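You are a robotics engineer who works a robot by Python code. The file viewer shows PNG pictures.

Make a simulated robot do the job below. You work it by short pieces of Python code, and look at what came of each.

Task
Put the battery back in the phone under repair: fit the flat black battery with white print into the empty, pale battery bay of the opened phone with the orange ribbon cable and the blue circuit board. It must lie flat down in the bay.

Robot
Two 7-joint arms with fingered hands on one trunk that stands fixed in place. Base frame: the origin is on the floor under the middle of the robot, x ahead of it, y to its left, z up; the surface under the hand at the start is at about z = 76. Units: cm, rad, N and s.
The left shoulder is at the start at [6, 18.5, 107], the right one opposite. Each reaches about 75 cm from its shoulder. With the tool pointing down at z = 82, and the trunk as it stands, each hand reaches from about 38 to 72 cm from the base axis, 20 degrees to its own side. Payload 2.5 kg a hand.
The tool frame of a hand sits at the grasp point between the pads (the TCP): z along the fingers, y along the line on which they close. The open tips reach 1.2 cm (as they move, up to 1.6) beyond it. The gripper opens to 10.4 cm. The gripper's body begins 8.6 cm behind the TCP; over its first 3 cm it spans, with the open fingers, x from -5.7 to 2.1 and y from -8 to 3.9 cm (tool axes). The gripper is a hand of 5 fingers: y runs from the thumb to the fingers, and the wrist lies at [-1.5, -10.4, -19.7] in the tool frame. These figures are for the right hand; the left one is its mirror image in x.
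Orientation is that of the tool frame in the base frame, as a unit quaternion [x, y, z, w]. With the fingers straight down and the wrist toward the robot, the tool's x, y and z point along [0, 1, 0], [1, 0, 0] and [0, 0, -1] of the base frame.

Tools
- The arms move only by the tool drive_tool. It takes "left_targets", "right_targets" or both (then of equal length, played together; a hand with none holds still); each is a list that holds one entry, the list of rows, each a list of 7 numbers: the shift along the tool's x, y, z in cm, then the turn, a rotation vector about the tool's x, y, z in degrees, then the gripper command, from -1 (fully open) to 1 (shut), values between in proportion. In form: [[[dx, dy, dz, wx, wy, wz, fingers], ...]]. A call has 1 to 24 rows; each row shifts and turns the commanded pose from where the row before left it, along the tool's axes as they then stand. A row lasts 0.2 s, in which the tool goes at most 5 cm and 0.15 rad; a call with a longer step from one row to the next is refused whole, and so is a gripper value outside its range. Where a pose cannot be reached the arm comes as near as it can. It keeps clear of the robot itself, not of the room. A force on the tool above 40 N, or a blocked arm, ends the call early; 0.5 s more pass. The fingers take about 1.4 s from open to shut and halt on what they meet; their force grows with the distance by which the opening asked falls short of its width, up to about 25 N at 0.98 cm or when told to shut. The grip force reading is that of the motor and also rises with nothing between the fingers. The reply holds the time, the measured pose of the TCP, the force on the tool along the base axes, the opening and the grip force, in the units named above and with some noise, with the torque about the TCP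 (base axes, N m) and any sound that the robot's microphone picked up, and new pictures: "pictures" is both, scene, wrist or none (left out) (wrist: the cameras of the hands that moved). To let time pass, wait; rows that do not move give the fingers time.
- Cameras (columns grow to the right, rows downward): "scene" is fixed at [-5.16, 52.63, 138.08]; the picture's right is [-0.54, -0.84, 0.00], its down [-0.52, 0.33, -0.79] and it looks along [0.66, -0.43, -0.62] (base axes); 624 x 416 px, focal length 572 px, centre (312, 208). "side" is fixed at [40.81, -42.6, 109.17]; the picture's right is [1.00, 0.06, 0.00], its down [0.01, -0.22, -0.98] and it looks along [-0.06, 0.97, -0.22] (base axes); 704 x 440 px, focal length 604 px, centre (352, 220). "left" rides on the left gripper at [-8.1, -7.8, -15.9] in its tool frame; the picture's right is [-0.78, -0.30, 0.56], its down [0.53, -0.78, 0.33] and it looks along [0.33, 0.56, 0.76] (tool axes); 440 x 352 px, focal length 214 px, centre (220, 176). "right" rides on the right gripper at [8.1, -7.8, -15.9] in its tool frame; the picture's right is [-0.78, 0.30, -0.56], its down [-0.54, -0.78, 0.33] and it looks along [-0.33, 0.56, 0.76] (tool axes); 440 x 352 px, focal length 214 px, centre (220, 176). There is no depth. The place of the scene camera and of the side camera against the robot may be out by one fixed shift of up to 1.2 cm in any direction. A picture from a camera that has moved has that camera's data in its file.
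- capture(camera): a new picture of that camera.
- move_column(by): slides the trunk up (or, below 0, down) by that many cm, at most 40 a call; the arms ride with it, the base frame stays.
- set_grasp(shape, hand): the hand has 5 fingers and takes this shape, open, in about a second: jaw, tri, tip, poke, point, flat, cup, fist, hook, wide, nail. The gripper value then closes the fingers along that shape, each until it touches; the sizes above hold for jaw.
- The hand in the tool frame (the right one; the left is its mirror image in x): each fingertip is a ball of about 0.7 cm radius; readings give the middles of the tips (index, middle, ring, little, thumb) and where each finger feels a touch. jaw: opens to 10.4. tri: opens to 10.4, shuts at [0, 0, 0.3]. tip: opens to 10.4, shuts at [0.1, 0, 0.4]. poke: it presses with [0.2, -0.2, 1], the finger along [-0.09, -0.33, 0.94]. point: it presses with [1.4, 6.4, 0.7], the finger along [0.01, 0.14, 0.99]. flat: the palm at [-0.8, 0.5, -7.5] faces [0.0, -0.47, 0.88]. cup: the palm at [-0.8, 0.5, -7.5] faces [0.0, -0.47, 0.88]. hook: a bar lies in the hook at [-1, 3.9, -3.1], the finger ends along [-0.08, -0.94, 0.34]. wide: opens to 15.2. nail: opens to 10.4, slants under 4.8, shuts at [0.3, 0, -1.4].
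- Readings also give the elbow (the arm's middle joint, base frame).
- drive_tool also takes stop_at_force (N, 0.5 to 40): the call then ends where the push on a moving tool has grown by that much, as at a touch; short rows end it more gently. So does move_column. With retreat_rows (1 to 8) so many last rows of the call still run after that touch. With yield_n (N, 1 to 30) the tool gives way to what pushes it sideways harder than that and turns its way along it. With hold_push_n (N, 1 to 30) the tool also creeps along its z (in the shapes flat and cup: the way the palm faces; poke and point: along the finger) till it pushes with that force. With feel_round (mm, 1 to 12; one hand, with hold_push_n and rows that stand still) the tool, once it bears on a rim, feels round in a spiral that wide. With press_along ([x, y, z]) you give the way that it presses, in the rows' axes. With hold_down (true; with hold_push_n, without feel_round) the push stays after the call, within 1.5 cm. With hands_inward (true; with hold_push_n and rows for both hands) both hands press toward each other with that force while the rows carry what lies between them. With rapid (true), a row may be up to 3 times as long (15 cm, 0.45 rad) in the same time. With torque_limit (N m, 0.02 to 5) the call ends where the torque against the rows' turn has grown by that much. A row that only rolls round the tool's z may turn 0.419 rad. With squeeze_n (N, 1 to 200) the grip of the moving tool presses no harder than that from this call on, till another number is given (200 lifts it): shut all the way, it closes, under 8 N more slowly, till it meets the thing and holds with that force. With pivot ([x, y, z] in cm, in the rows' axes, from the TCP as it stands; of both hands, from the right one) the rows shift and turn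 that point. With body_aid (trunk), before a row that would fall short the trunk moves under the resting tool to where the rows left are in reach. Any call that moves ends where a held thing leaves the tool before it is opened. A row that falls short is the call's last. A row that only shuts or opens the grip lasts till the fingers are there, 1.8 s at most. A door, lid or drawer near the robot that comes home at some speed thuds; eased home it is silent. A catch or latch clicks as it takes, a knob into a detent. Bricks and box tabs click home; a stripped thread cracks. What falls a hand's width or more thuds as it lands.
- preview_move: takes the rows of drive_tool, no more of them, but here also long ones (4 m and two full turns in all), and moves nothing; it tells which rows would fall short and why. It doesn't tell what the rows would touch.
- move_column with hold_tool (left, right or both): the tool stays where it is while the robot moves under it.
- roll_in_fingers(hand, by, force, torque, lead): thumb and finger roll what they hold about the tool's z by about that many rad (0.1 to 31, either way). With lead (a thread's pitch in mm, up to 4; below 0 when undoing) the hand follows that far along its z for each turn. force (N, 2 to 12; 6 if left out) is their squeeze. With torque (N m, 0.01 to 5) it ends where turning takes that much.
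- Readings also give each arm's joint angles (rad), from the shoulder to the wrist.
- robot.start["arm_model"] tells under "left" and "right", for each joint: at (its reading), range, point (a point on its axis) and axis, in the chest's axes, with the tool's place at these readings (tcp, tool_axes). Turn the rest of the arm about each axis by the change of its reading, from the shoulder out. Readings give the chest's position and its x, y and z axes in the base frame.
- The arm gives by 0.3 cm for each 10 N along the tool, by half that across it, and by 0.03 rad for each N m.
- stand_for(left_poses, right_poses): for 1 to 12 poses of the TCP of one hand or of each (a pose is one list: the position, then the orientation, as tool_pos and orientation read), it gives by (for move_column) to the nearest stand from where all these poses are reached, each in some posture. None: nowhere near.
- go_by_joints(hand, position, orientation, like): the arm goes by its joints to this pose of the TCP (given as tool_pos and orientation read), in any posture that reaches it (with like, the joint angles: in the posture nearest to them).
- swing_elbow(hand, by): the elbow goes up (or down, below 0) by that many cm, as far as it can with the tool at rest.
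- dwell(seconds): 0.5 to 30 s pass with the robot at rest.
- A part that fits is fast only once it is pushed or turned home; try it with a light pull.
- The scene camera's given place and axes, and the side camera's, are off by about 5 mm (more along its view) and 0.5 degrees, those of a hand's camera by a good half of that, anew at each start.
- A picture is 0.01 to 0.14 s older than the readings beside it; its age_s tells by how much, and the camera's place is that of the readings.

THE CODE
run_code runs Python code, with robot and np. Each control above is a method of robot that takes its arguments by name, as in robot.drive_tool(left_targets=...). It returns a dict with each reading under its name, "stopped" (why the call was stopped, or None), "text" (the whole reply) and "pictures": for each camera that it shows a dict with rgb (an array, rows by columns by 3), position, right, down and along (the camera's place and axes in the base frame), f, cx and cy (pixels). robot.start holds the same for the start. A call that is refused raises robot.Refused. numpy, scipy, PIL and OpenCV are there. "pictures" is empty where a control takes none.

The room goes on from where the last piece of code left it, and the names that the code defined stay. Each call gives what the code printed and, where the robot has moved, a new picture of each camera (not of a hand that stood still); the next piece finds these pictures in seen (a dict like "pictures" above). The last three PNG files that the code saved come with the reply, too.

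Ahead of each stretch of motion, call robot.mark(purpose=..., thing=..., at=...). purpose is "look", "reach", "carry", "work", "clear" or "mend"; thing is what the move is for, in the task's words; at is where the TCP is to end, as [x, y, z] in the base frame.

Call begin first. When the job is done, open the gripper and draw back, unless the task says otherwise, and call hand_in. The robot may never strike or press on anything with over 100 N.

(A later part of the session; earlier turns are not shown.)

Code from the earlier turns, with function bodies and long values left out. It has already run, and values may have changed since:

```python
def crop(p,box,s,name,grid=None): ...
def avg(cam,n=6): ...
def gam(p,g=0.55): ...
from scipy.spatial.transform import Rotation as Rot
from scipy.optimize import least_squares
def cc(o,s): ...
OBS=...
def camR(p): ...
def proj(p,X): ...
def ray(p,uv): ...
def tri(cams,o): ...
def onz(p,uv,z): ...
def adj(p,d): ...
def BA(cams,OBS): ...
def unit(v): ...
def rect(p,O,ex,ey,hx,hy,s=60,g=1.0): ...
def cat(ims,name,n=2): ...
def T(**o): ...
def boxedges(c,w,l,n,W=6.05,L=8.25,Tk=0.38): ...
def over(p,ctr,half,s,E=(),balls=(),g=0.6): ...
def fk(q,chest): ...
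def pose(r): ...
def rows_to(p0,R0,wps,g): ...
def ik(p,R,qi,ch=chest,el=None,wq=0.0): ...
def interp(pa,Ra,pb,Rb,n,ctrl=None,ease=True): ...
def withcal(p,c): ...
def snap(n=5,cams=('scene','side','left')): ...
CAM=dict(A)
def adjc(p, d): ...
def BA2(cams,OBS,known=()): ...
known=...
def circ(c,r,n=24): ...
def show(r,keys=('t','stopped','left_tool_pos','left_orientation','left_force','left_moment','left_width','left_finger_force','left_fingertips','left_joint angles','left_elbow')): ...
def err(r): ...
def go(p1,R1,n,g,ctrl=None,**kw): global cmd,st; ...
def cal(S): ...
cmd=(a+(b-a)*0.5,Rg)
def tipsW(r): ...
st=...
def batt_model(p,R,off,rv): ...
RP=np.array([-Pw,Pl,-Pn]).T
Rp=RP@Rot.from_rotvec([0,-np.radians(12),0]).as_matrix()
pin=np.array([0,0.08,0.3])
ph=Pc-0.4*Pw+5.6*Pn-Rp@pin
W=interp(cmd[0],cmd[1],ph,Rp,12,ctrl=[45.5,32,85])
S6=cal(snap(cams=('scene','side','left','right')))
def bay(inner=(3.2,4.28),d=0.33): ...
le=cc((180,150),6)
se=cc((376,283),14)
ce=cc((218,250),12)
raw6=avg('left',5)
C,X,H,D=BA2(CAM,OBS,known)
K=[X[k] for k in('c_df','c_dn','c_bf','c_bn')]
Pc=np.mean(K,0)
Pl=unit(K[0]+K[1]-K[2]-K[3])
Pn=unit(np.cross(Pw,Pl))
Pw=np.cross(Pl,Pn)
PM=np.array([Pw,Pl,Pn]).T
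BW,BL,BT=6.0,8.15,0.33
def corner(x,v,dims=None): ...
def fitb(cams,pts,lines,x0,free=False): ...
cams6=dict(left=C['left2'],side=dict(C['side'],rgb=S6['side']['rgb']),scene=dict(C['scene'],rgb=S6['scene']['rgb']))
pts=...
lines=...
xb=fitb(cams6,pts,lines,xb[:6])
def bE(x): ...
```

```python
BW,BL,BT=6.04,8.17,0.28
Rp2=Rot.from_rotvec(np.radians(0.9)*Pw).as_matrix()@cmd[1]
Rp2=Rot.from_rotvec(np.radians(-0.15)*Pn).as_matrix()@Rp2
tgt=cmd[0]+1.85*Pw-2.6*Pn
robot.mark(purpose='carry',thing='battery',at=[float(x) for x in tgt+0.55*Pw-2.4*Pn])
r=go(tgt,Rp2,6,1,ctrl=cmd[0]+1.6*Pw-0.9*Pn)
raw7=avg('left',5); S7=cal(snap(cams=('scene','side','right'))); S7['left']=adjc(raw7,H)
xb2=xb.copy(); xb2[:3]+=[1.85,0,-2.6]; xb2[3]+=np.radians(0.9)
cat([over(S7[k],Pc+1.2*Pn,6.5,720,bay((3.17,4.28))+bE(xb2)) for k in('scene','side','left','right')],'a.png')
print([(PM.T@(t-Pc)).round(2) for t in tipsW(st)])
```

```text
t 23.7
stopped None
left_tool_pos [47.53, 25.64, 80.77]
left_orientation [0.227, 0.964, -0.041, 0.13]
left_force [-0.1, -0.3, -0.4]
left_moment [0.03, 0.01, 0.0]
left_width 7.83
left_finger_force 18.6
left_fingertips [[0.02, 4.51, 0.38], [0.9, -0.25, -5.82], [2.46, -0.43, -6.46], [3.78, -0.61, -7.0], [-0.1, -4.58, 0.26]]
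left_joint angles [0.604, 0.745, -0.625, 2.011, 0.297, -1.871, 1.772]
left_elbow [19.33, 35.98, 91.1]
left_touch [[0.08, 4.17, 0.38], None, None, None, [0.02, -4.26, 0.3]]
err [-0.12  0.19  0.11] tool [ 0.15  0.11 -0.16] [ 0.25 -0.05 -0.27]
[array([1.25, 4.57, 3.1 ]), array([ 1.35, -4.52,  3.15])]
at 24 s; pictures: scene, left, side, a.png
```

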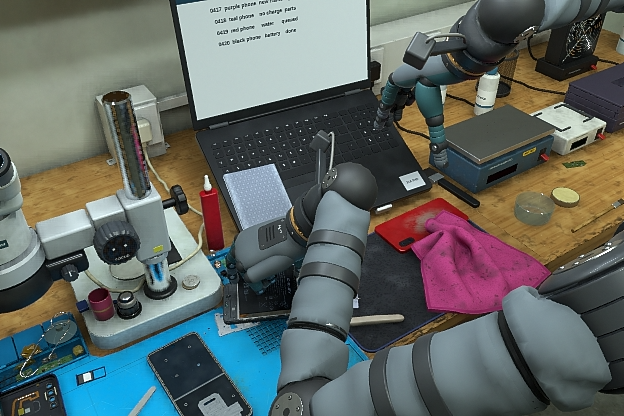

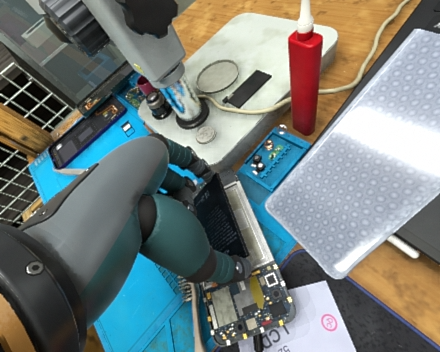

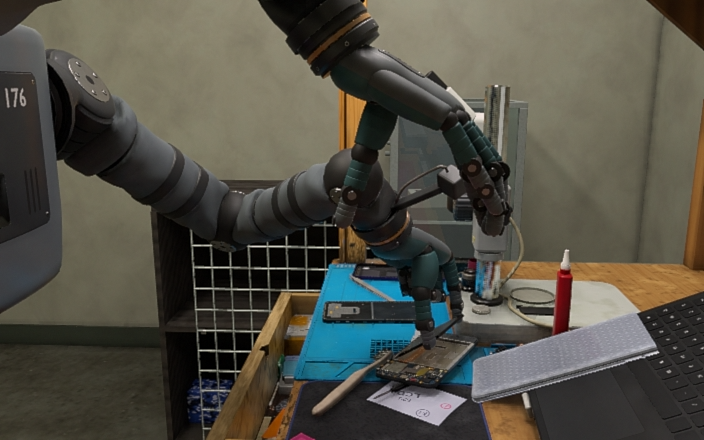

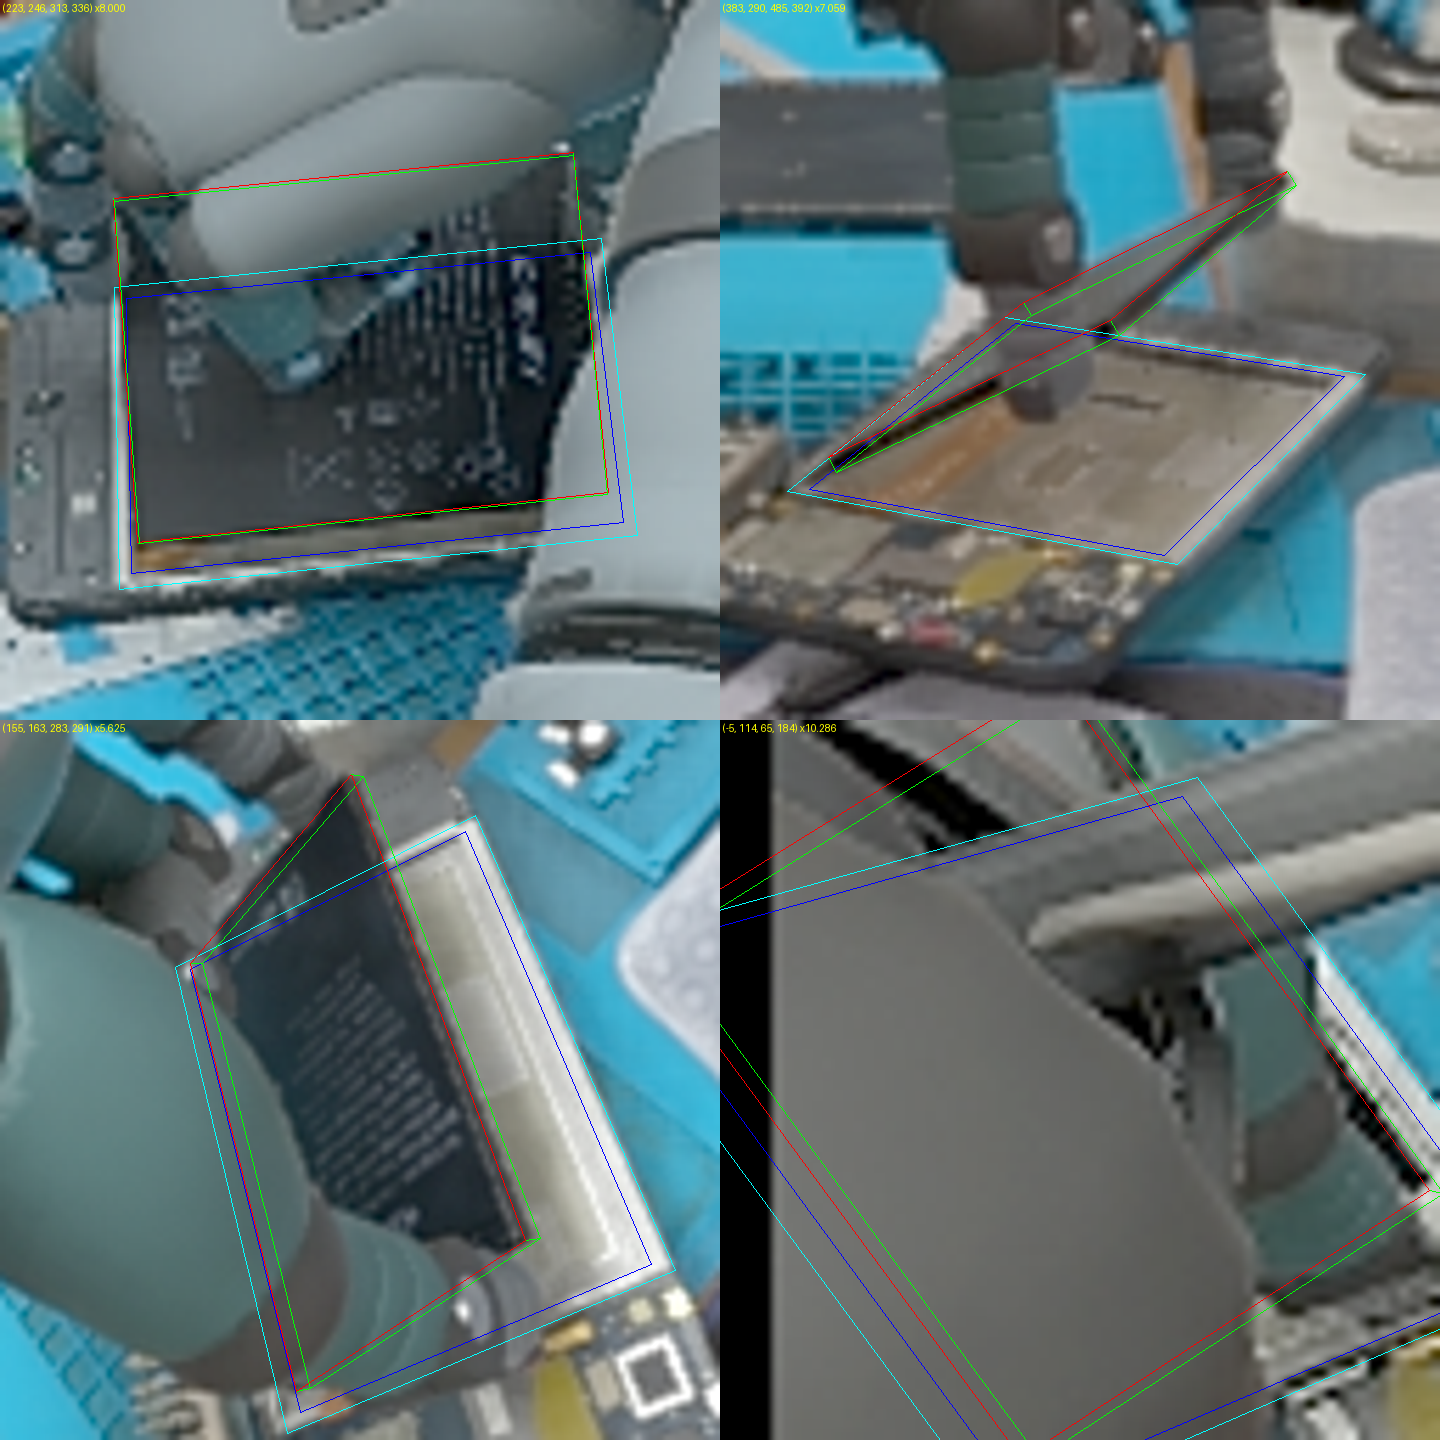

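```python
base=cmd[0].copy()
W=[(base+a*Pw+b*Pn,cmd[1]) for a,b in((0,-0.3),(0.02,-0.57),(0.21,-1.0),(0.35,-1.47),(0.45,-1.87),(0.48,-2.1))]
r=robot.drive_tool(left_targets=[rows_to(cmd[0],cmd[1],W,1)],stop_at_force=3); st=r; cmd=W[-1]; show(r); err(r)
raw8=avg('left',5); S8=cal(snap(cams=('scene','side'))); S8['left']=adjc(raw8,H)
def hinge(Ew,al,l=0.03,fl=-0.28):
    a=np.radians(al); return np.array([Ew+BW/2*np.cos(a)-BT*np.sin(a),l,fl+BW/2*np.sin(a)+BT*np.cos(a),0,-a,0])
cat([over(S8[k],Pc+0.5*Pn,6.5,720,bay((3.17,4.28))+bE(hinge(-3.0,12.3))) for k in('scene','side','left')]+[over(S8['left'],Pc+0.5*Pn,6.5,720)],'a.png')
print([(PM.T@(t-Pc)).round(2) for t in tipsW(st)])
```

```text
t 25.2
stopped None
left_tool_pos [48.13, 25.28, 78.66]
left_orientation [0.227, 0.964, -0.041, 0.129]
left_force [-0.3, 0.2, 0.6]
left_moment [0.02, 0.01, -0.01]
left_width 7.83
left_finger_force 17.8
left_fingertips [[0.02, 4.51, 0.38], [0.9, -0.25, -5.82], [2.46, -0.43, -6.46], [3.78, -0.61, -7.0], [-0.1, -4.58, 0.26]]
left_joint angles [0.579, 0.723, -0.651, 1.958, 0.255, -1.815, 1.782]
left_elbow [19.0, 35.37, 90.33]
left_touch [[0.05, 4.19, 0.4], None, None, None, [0.09, -4.2, 0.32]]
err [-0.03  0.16  0.06] tool [ 0.08  0.13 -0.09] [ 0.28  0.06 -0.28]
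[array([1.82, 4.58, 0.94]), array([ 1.91, -4.51,  1.  ])]
at 25 s; pictures: scene, left, side, a.png
```

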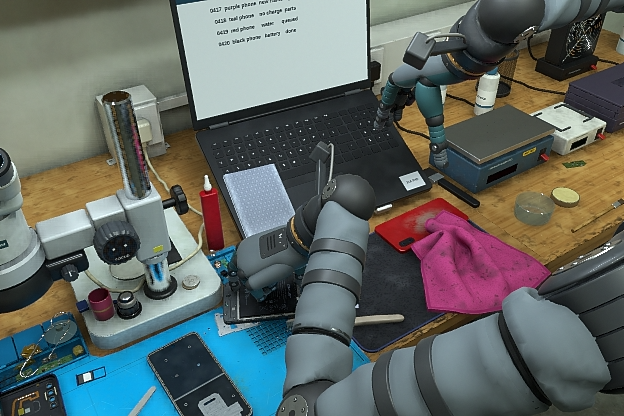

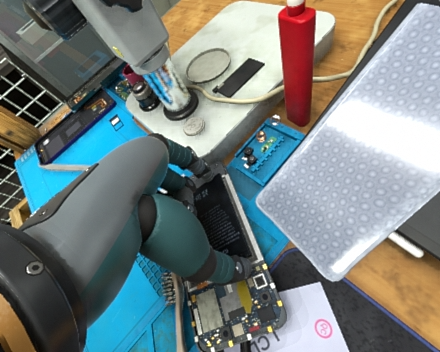

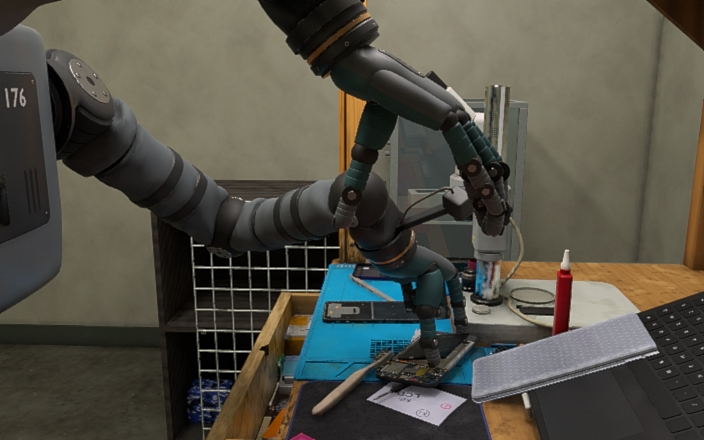

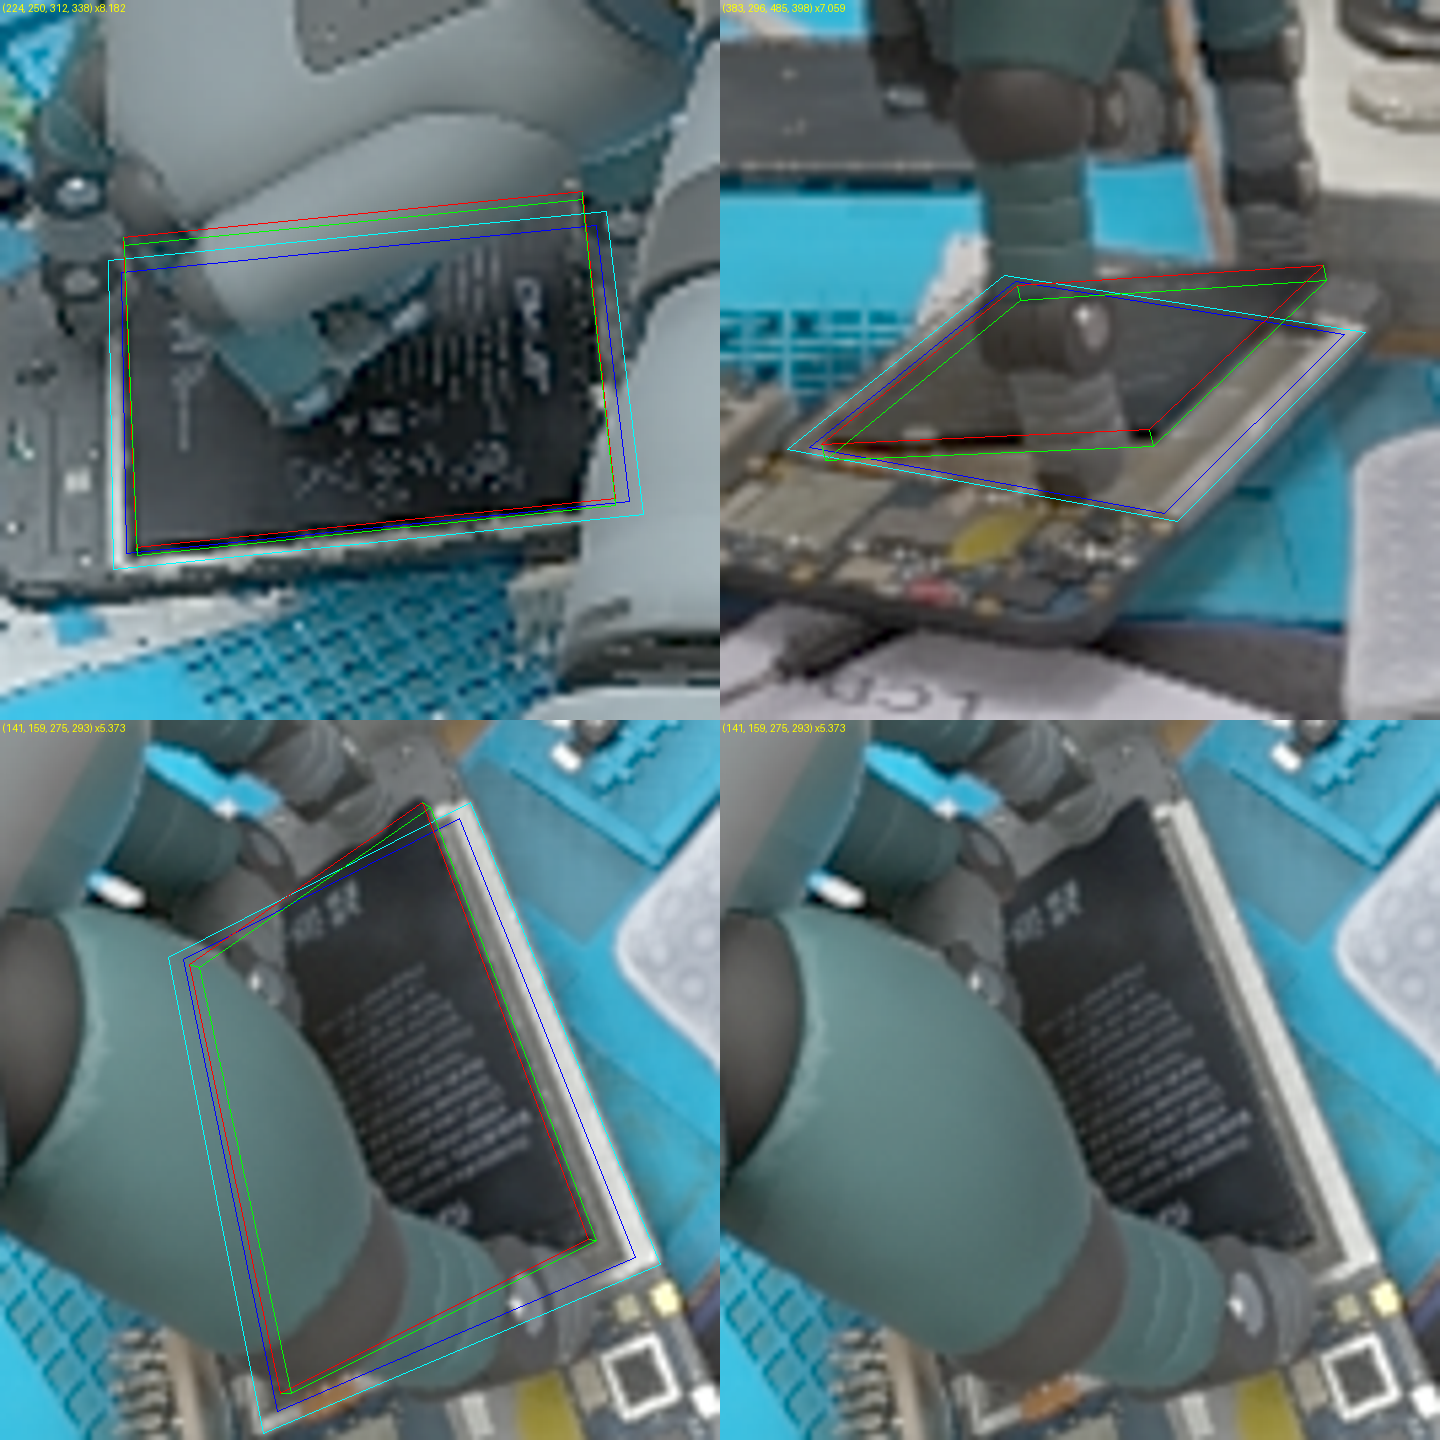

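```python
cat([rect(S8['scene'],Pc,Pl,-Pw,5.5,4.2,65,g=.6),rect(C['scene'],Pc,Pl,-Pw,5.5,4.2,65,g=.6),rect(S8['side'],Pc,Pl,-Pw,5.5,4.2,65,g=.6),rect(C['side'],Pc,Pl,-Pw,5.5,4.2,65,g=.6)],'a.png')
crop(gam(S8['side'],.55),(385,325,480,380),14,'b.png',5)
```

```text
at 25 s; pictures: a.png, b.png
```

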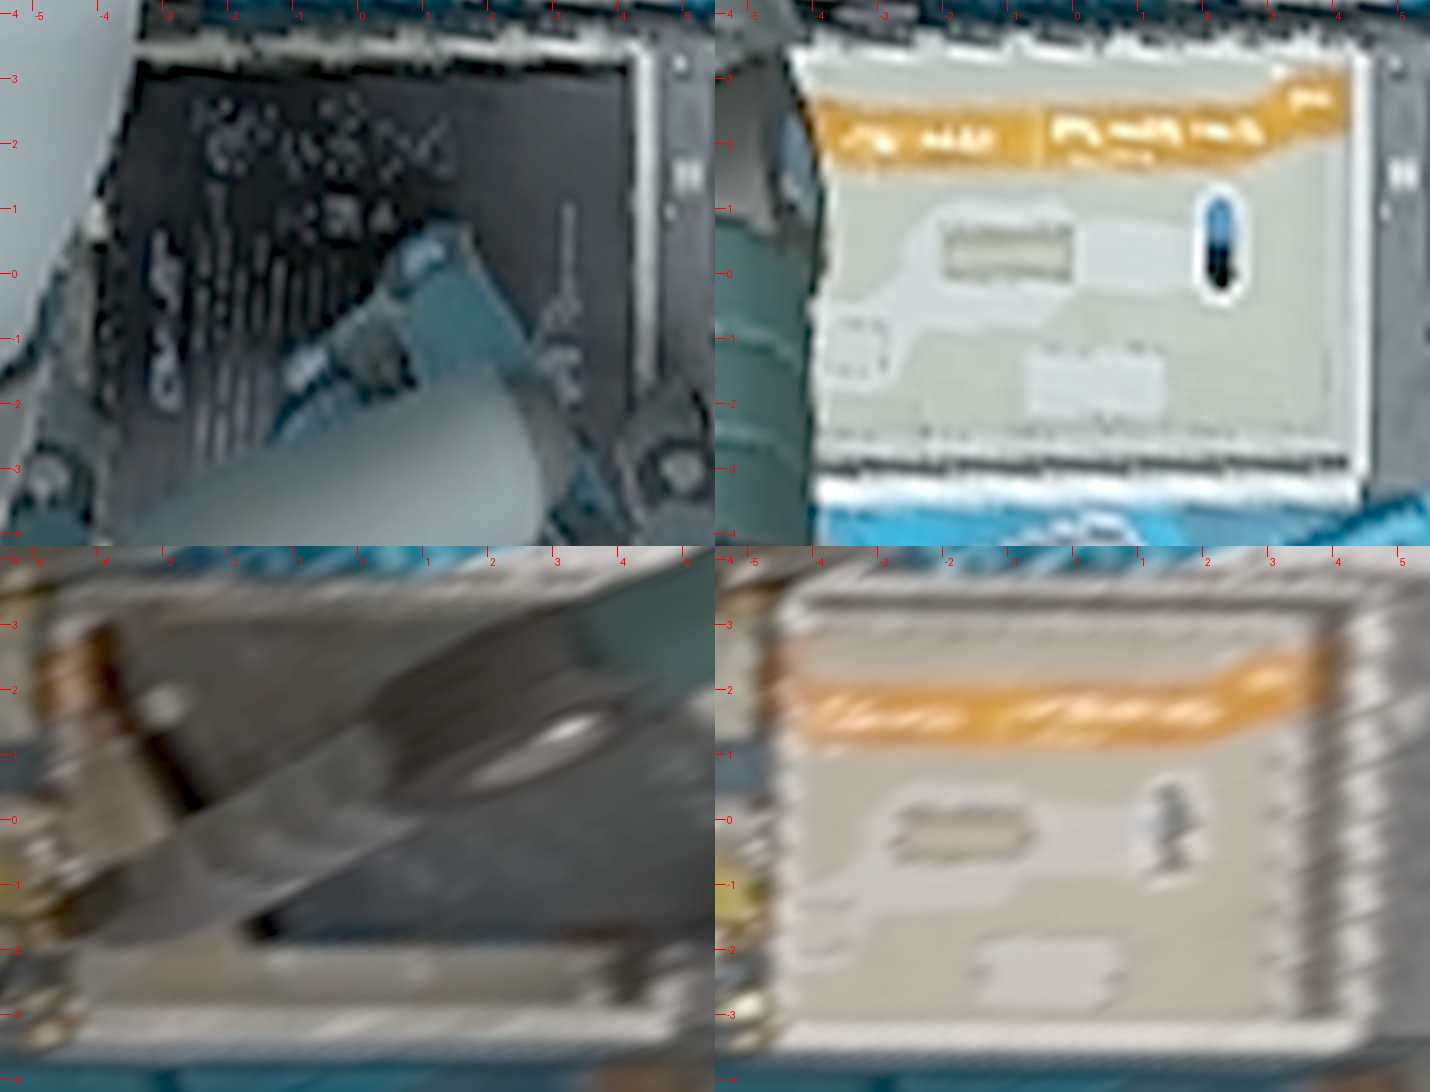

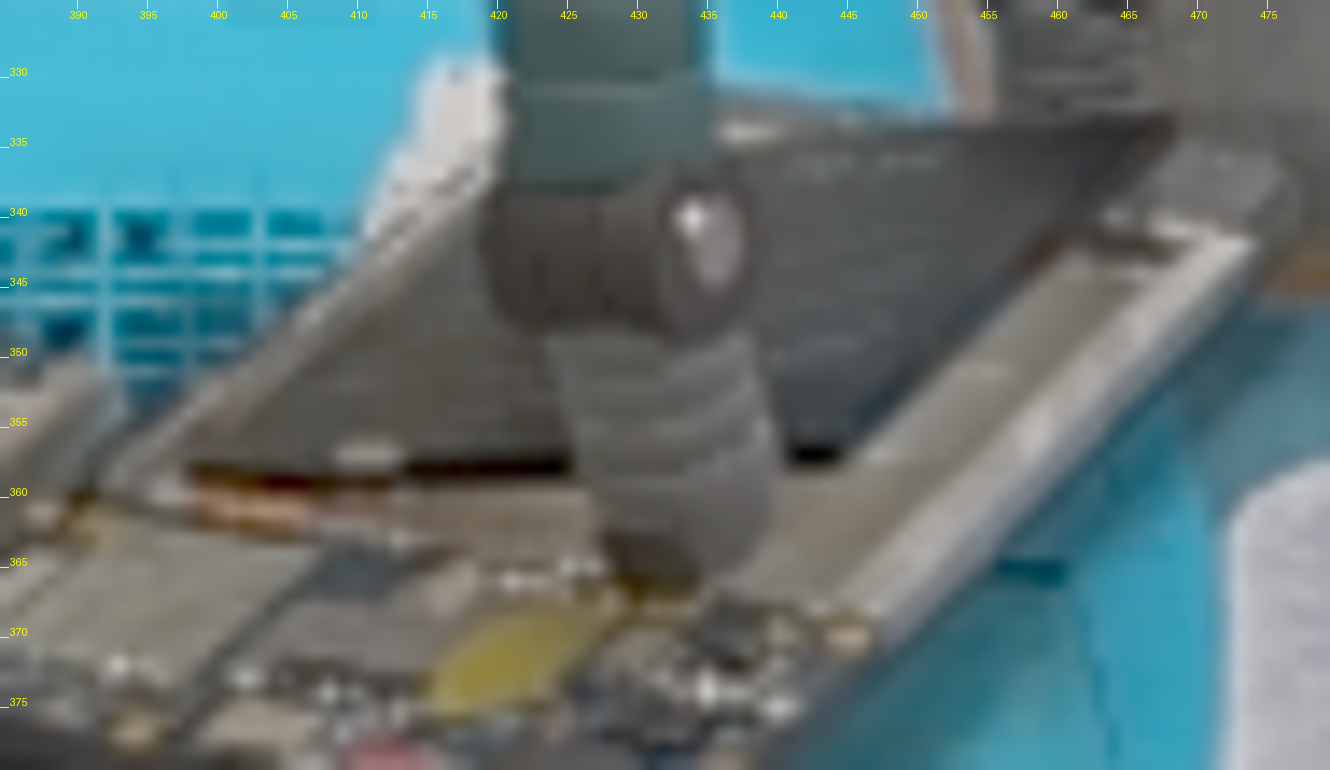

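```python
robot.mark(purpose='carry',thing='battery',at=[float(x) for x in cmd[0]-0.15*Pn])
r=go(cmd[0]-0.15*Pn-0.07*Pl-0.02*Pw,cmd[1],2,1,stop_at_force=3)
robot.mark(purpose='clear',thing='battery',at=[float(x) for x in cmd[0]])
g=lambda w:1-2*w/10.4
r=robot.drive_tool(left_targets=[[[0,0,0,0,0,0,g(w)] for w in(8.0,8.4,8.8,9.1)]]); st=r; show(r); err(r)
raw9=avg('left',5); S9=cal(snap(cams=('scene','side'))); S9['left']=adjc(raw9,H)
cat([over(S9[k],Pc+0.5*Pn,6.5,720) for k in('scene','side','left')]+[over(S9['side'],Pc+0.5*Pn,6.5,720,bay((3.17,4.28))+bE(hinge(-3.02,0)))],'a.png')
```

```text
t 26.5
stopped stopped in row 2 (left hand): the force on the tool changed by as much as was asked; the commanded pose now lies on the row's line, as far along as the tool got
left_tool_pos [48.1, 25.24, 78.61]
left_orientation [0.228, 0.964, -0.042, 0.131]
left_force [-0.2, 0.6, 2.1]
left_moment [-0.11, 0.07, -0.01]
left_width 7.83
left_finger_force 17.6
left_fingertips [[0.02, 4.51, 0.38], [0.9, -0.25, -5.82], [2.46, -0.43, -6.46], [3.78, -0.61, -7.0], [-0.1, -4.58, 0.26]]
left_joint angles [0.578, 0.723, -0.649, 1.958, 0.255, -1.812, 1.782]
left_elbow [18.96, 35.35, 90.23]
left_touch [[0.12, 4.06, 0.4], None, None, None, [0.11, -4.29, 0.44]]
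err [-0.02  0.18  0.16] tool [ 0.05  0.15 -0.18] [ 0.35 -0.18 -0.17]
t 28.2
stopped None
left_tool_pos [48.16, 25.29, 78.48]
left_orientation [0.228, 0.964, -0.041, 0.131]
left_force [-0.2, 1.0, -1.0]
left_moment [0.0, 0.02, 0.01]
left_width 9.07
left_finger_force 0.1
left_fingertips [[-0.06, 5.32, 0.45], [0.88, -0.43, -4.93], [2.41, -0.68, -5.81], [3.71, -0.73, -6.4], [-0.02, -5.38, 0.3]]
left_joint angles [0.576, 0.723, -0.653, 1.96, 0.251, -1.81, 1.784]
left_elbow [18.96, 35.35, 90.23]
err [0.04 0.23 0.03] tool [ 0.05  0.22 -0.05] [ 0.24 -0.15 -0.16]
at 28 s; pictures: scene, left, side, a.png
```

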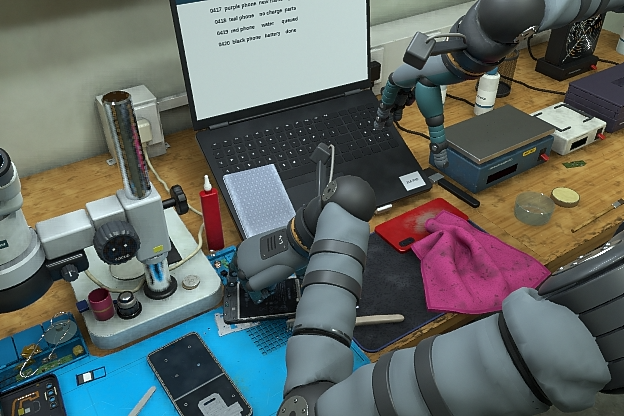

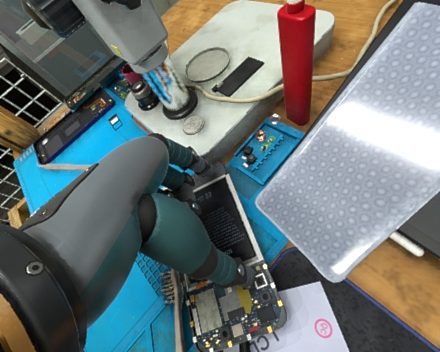

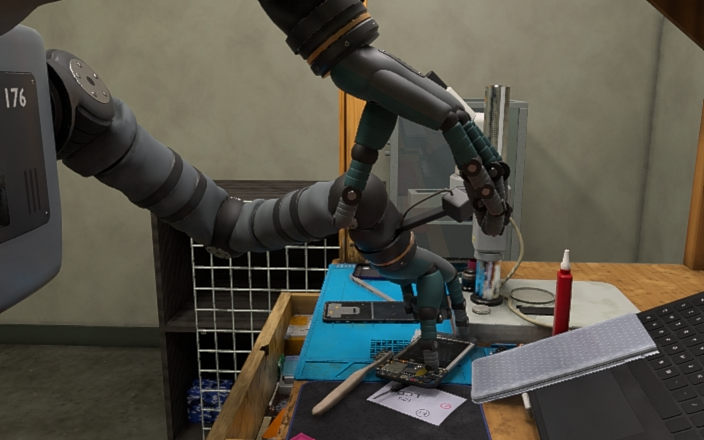

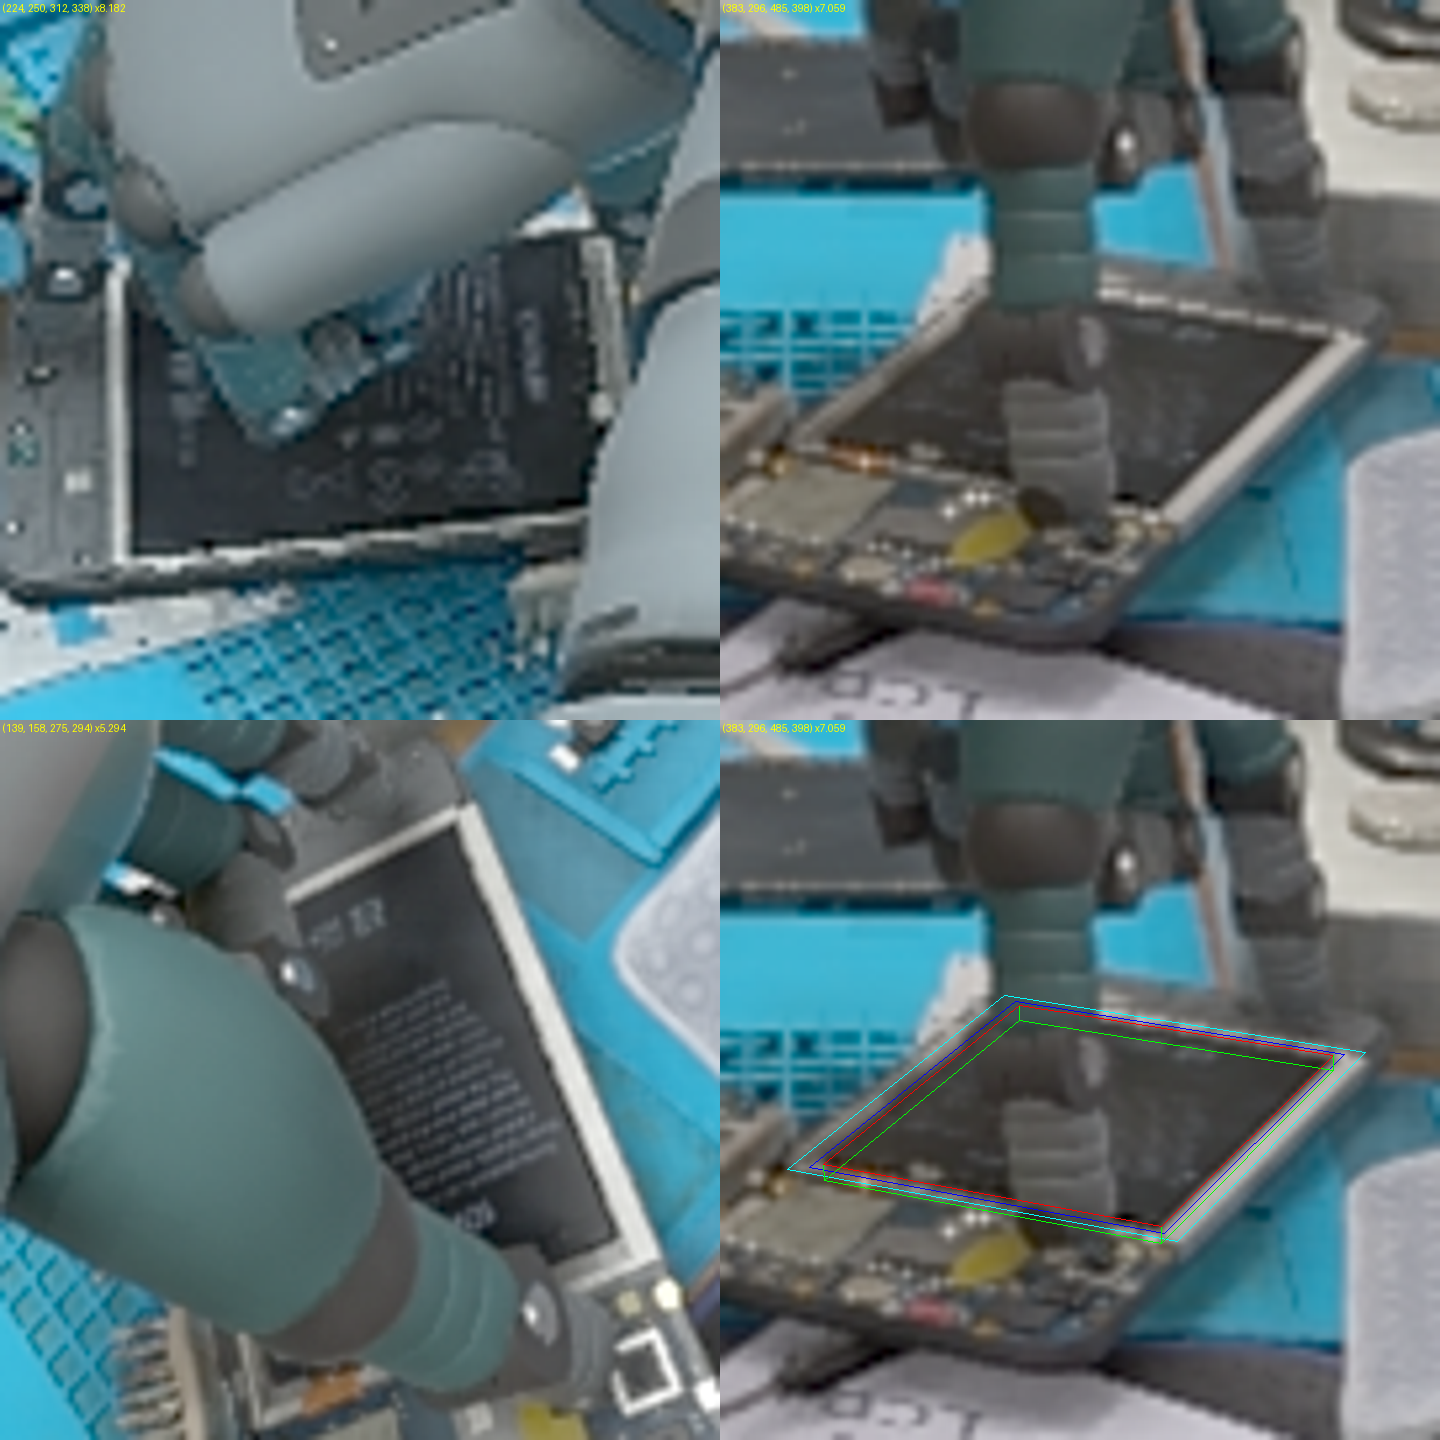

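```python
Rq=Rot.from_rotvec([0,0,np.radians(-8)]).as_matrix()@cmd[1]@Rot.from_rotvec([0,-np.radians(14),0]).as_matrix()
pe=np.array([41.5,30.0,89.0]); ctrl=cmd[0]+np.array([-0.5,0.3,7.0])
W=interp(cmd[0],cmd[1],pe,Rq,9,ctrl)
gs=[g(9.1),g(9.1),-0.85,-0.95,-1,-1,-1,-1,-1]
pv=robot.preview_move(left_targets=[rows_to(cmd[0],cmd[1],W,gs)]); print(pv['text'])
if 'every row is in reach' in pv['text']:
    robot.mark(purpose='clear',thing='battery',at=[float(x) for x in pe])
    r=go(pe,Rq,9,gs,ctrl=ctrl)
    raw10=avg('left',6); S10=cal(snap(6,cams=('scene','side','right'))); S10['left']=adjc(raw10,H)
    cat([over(S10[k],Pc,7,720) for k in('scene','side','left','right')],'a.png')
    cat([rect(S10[k],Pc,Pl,-Pw,5.5,4.2,65,g=.6) for k in('scene','side','left','right')],'b.png')
```

```text
every row is in reach
left fingertips at the last pose, as now bent (base frame): [[44.6, 34.5, 88.8], [38.6, 31.8, 93.0], [36.9, 32.6, 93.0], [35.8, 33.4, 92.9], [38.6, 25.8, 89.0]]
t 30.4
stopped None
left_tool_pos [41.59, 30.26, 89.3]
left_orientation [0.288, 0.923, -0.085, 0.241]
left_force [-0.7, -0.4, -0.2]
left_moment [0.01, 0.02, -0.01]
left_width 10.33
left_finger_force 0.0
left_fingertips [[0.08, 5.77, 0.15], [0.95, -0.28, -4.73], [2.45, -0.67, -5.56], [3.72, -0.75, -6.19], [-0.02, -5.96, 0.18]]
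left_joint angles [-0.014, 1.237, 0.117, 2.412, 0.7, -1.52, 1.838]
left_elbow [8.11, 43.89, 98.19]
err [0.09 0.26 0.3 ] tool [-0.09  0.26 -0.3 ] [ 0.22 -0.   -0.03]
at 30 s; pictures: scene, left, side, a.png, b.png
```

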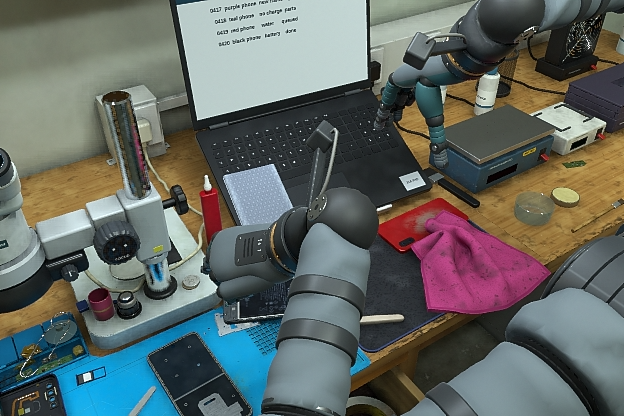

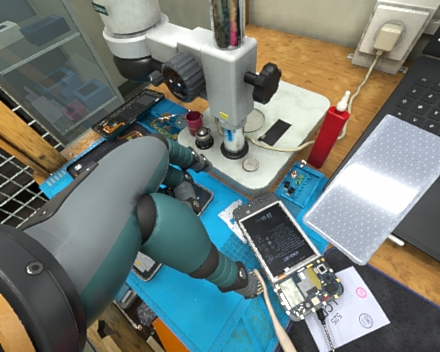

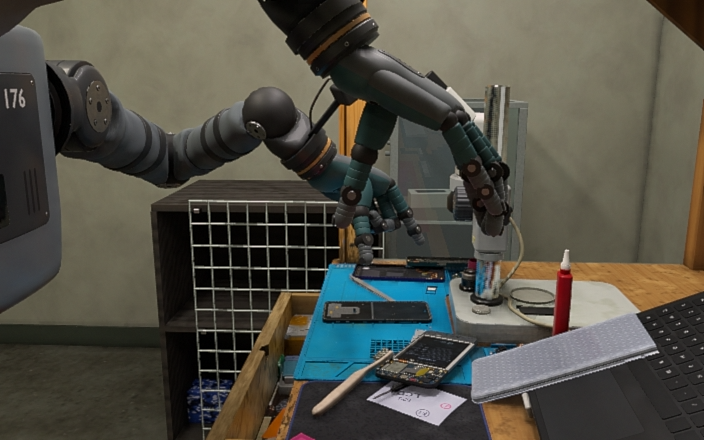

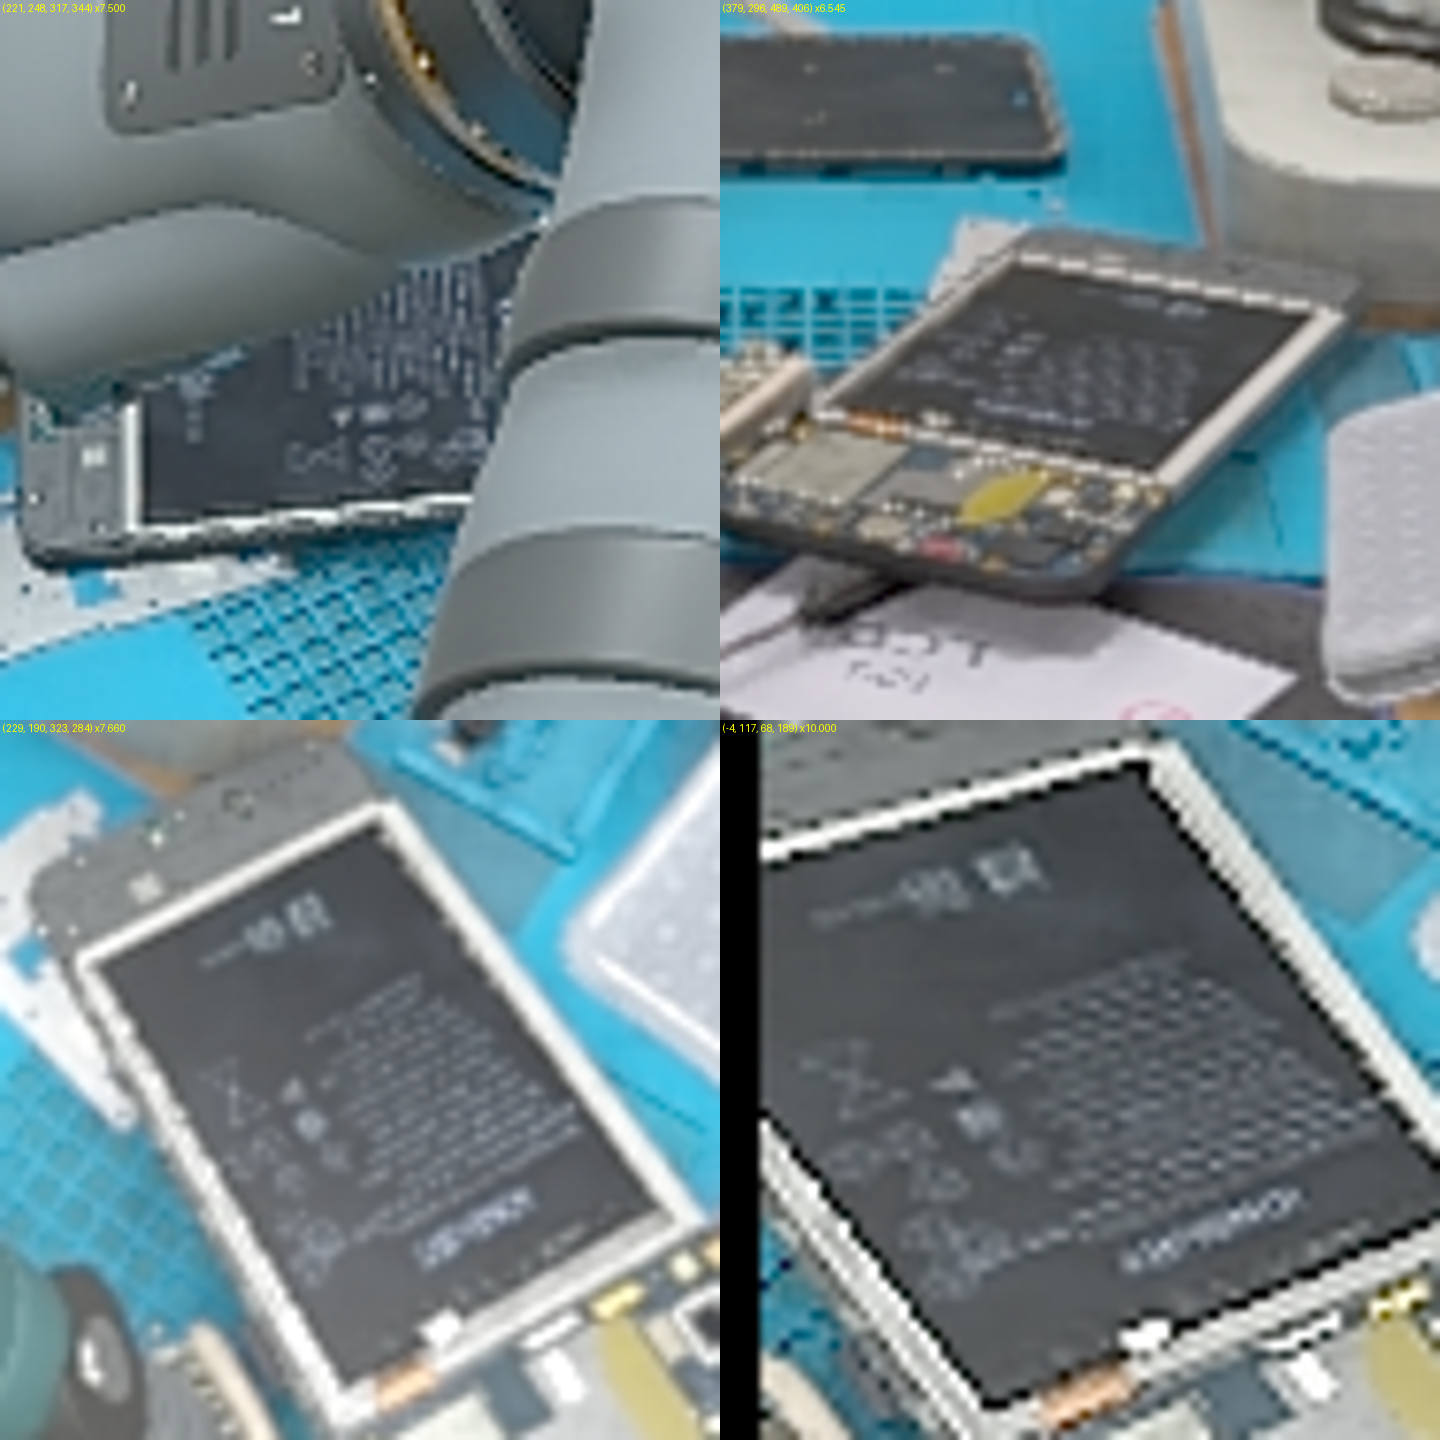

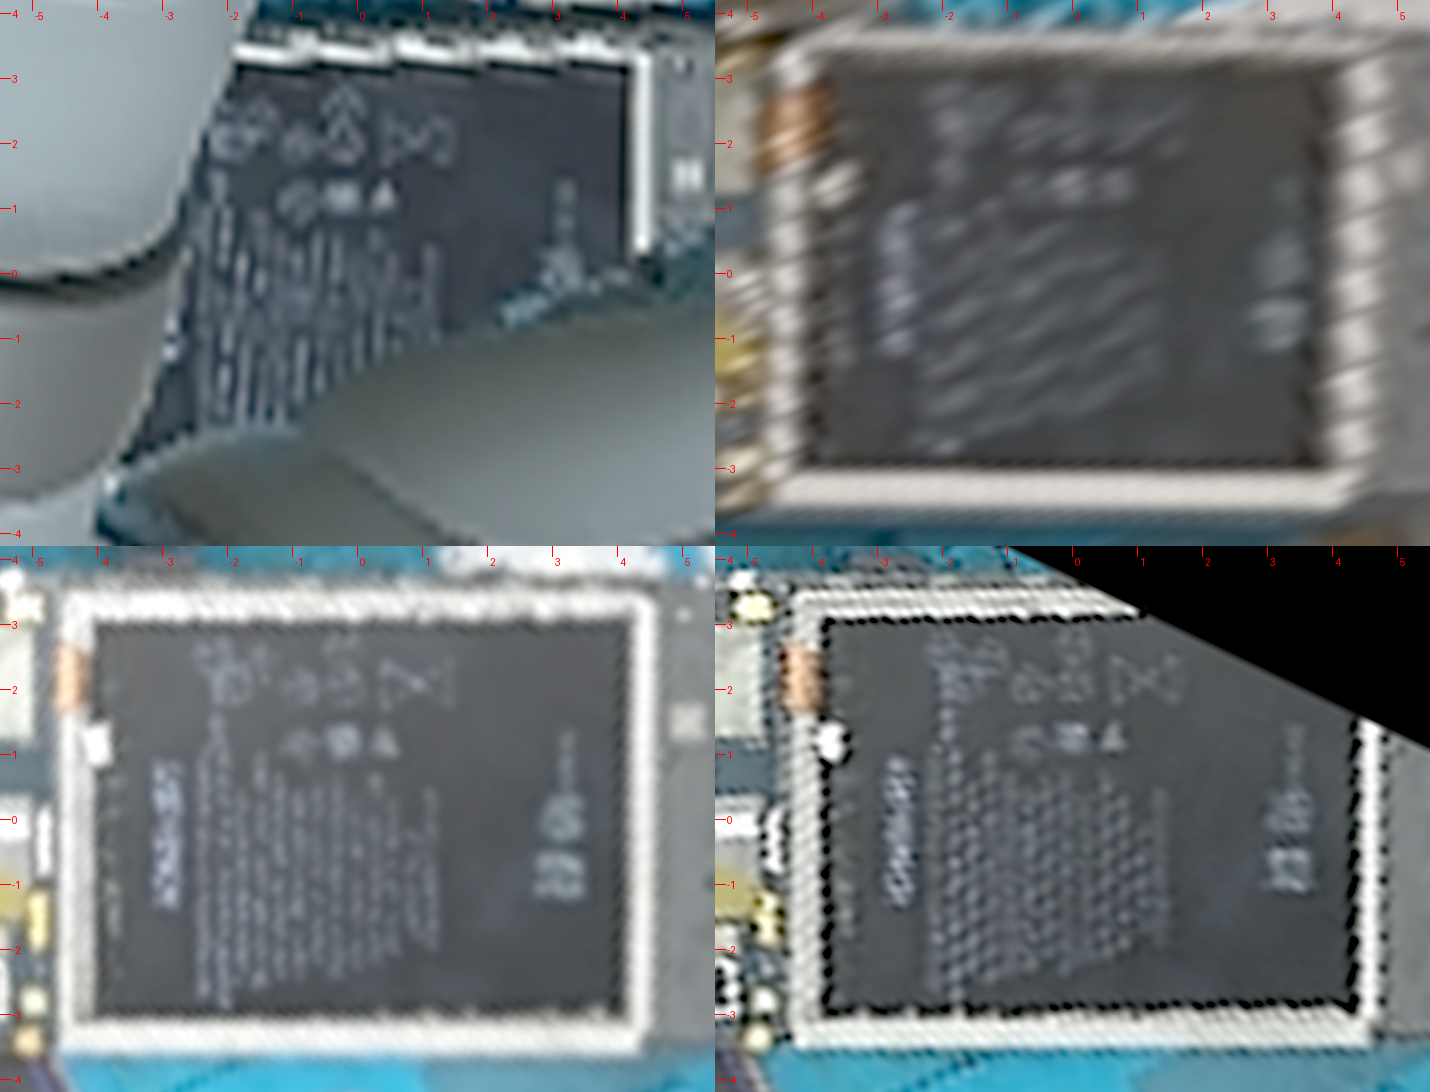

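Request:
hand_in()

```text
Handed in.
```

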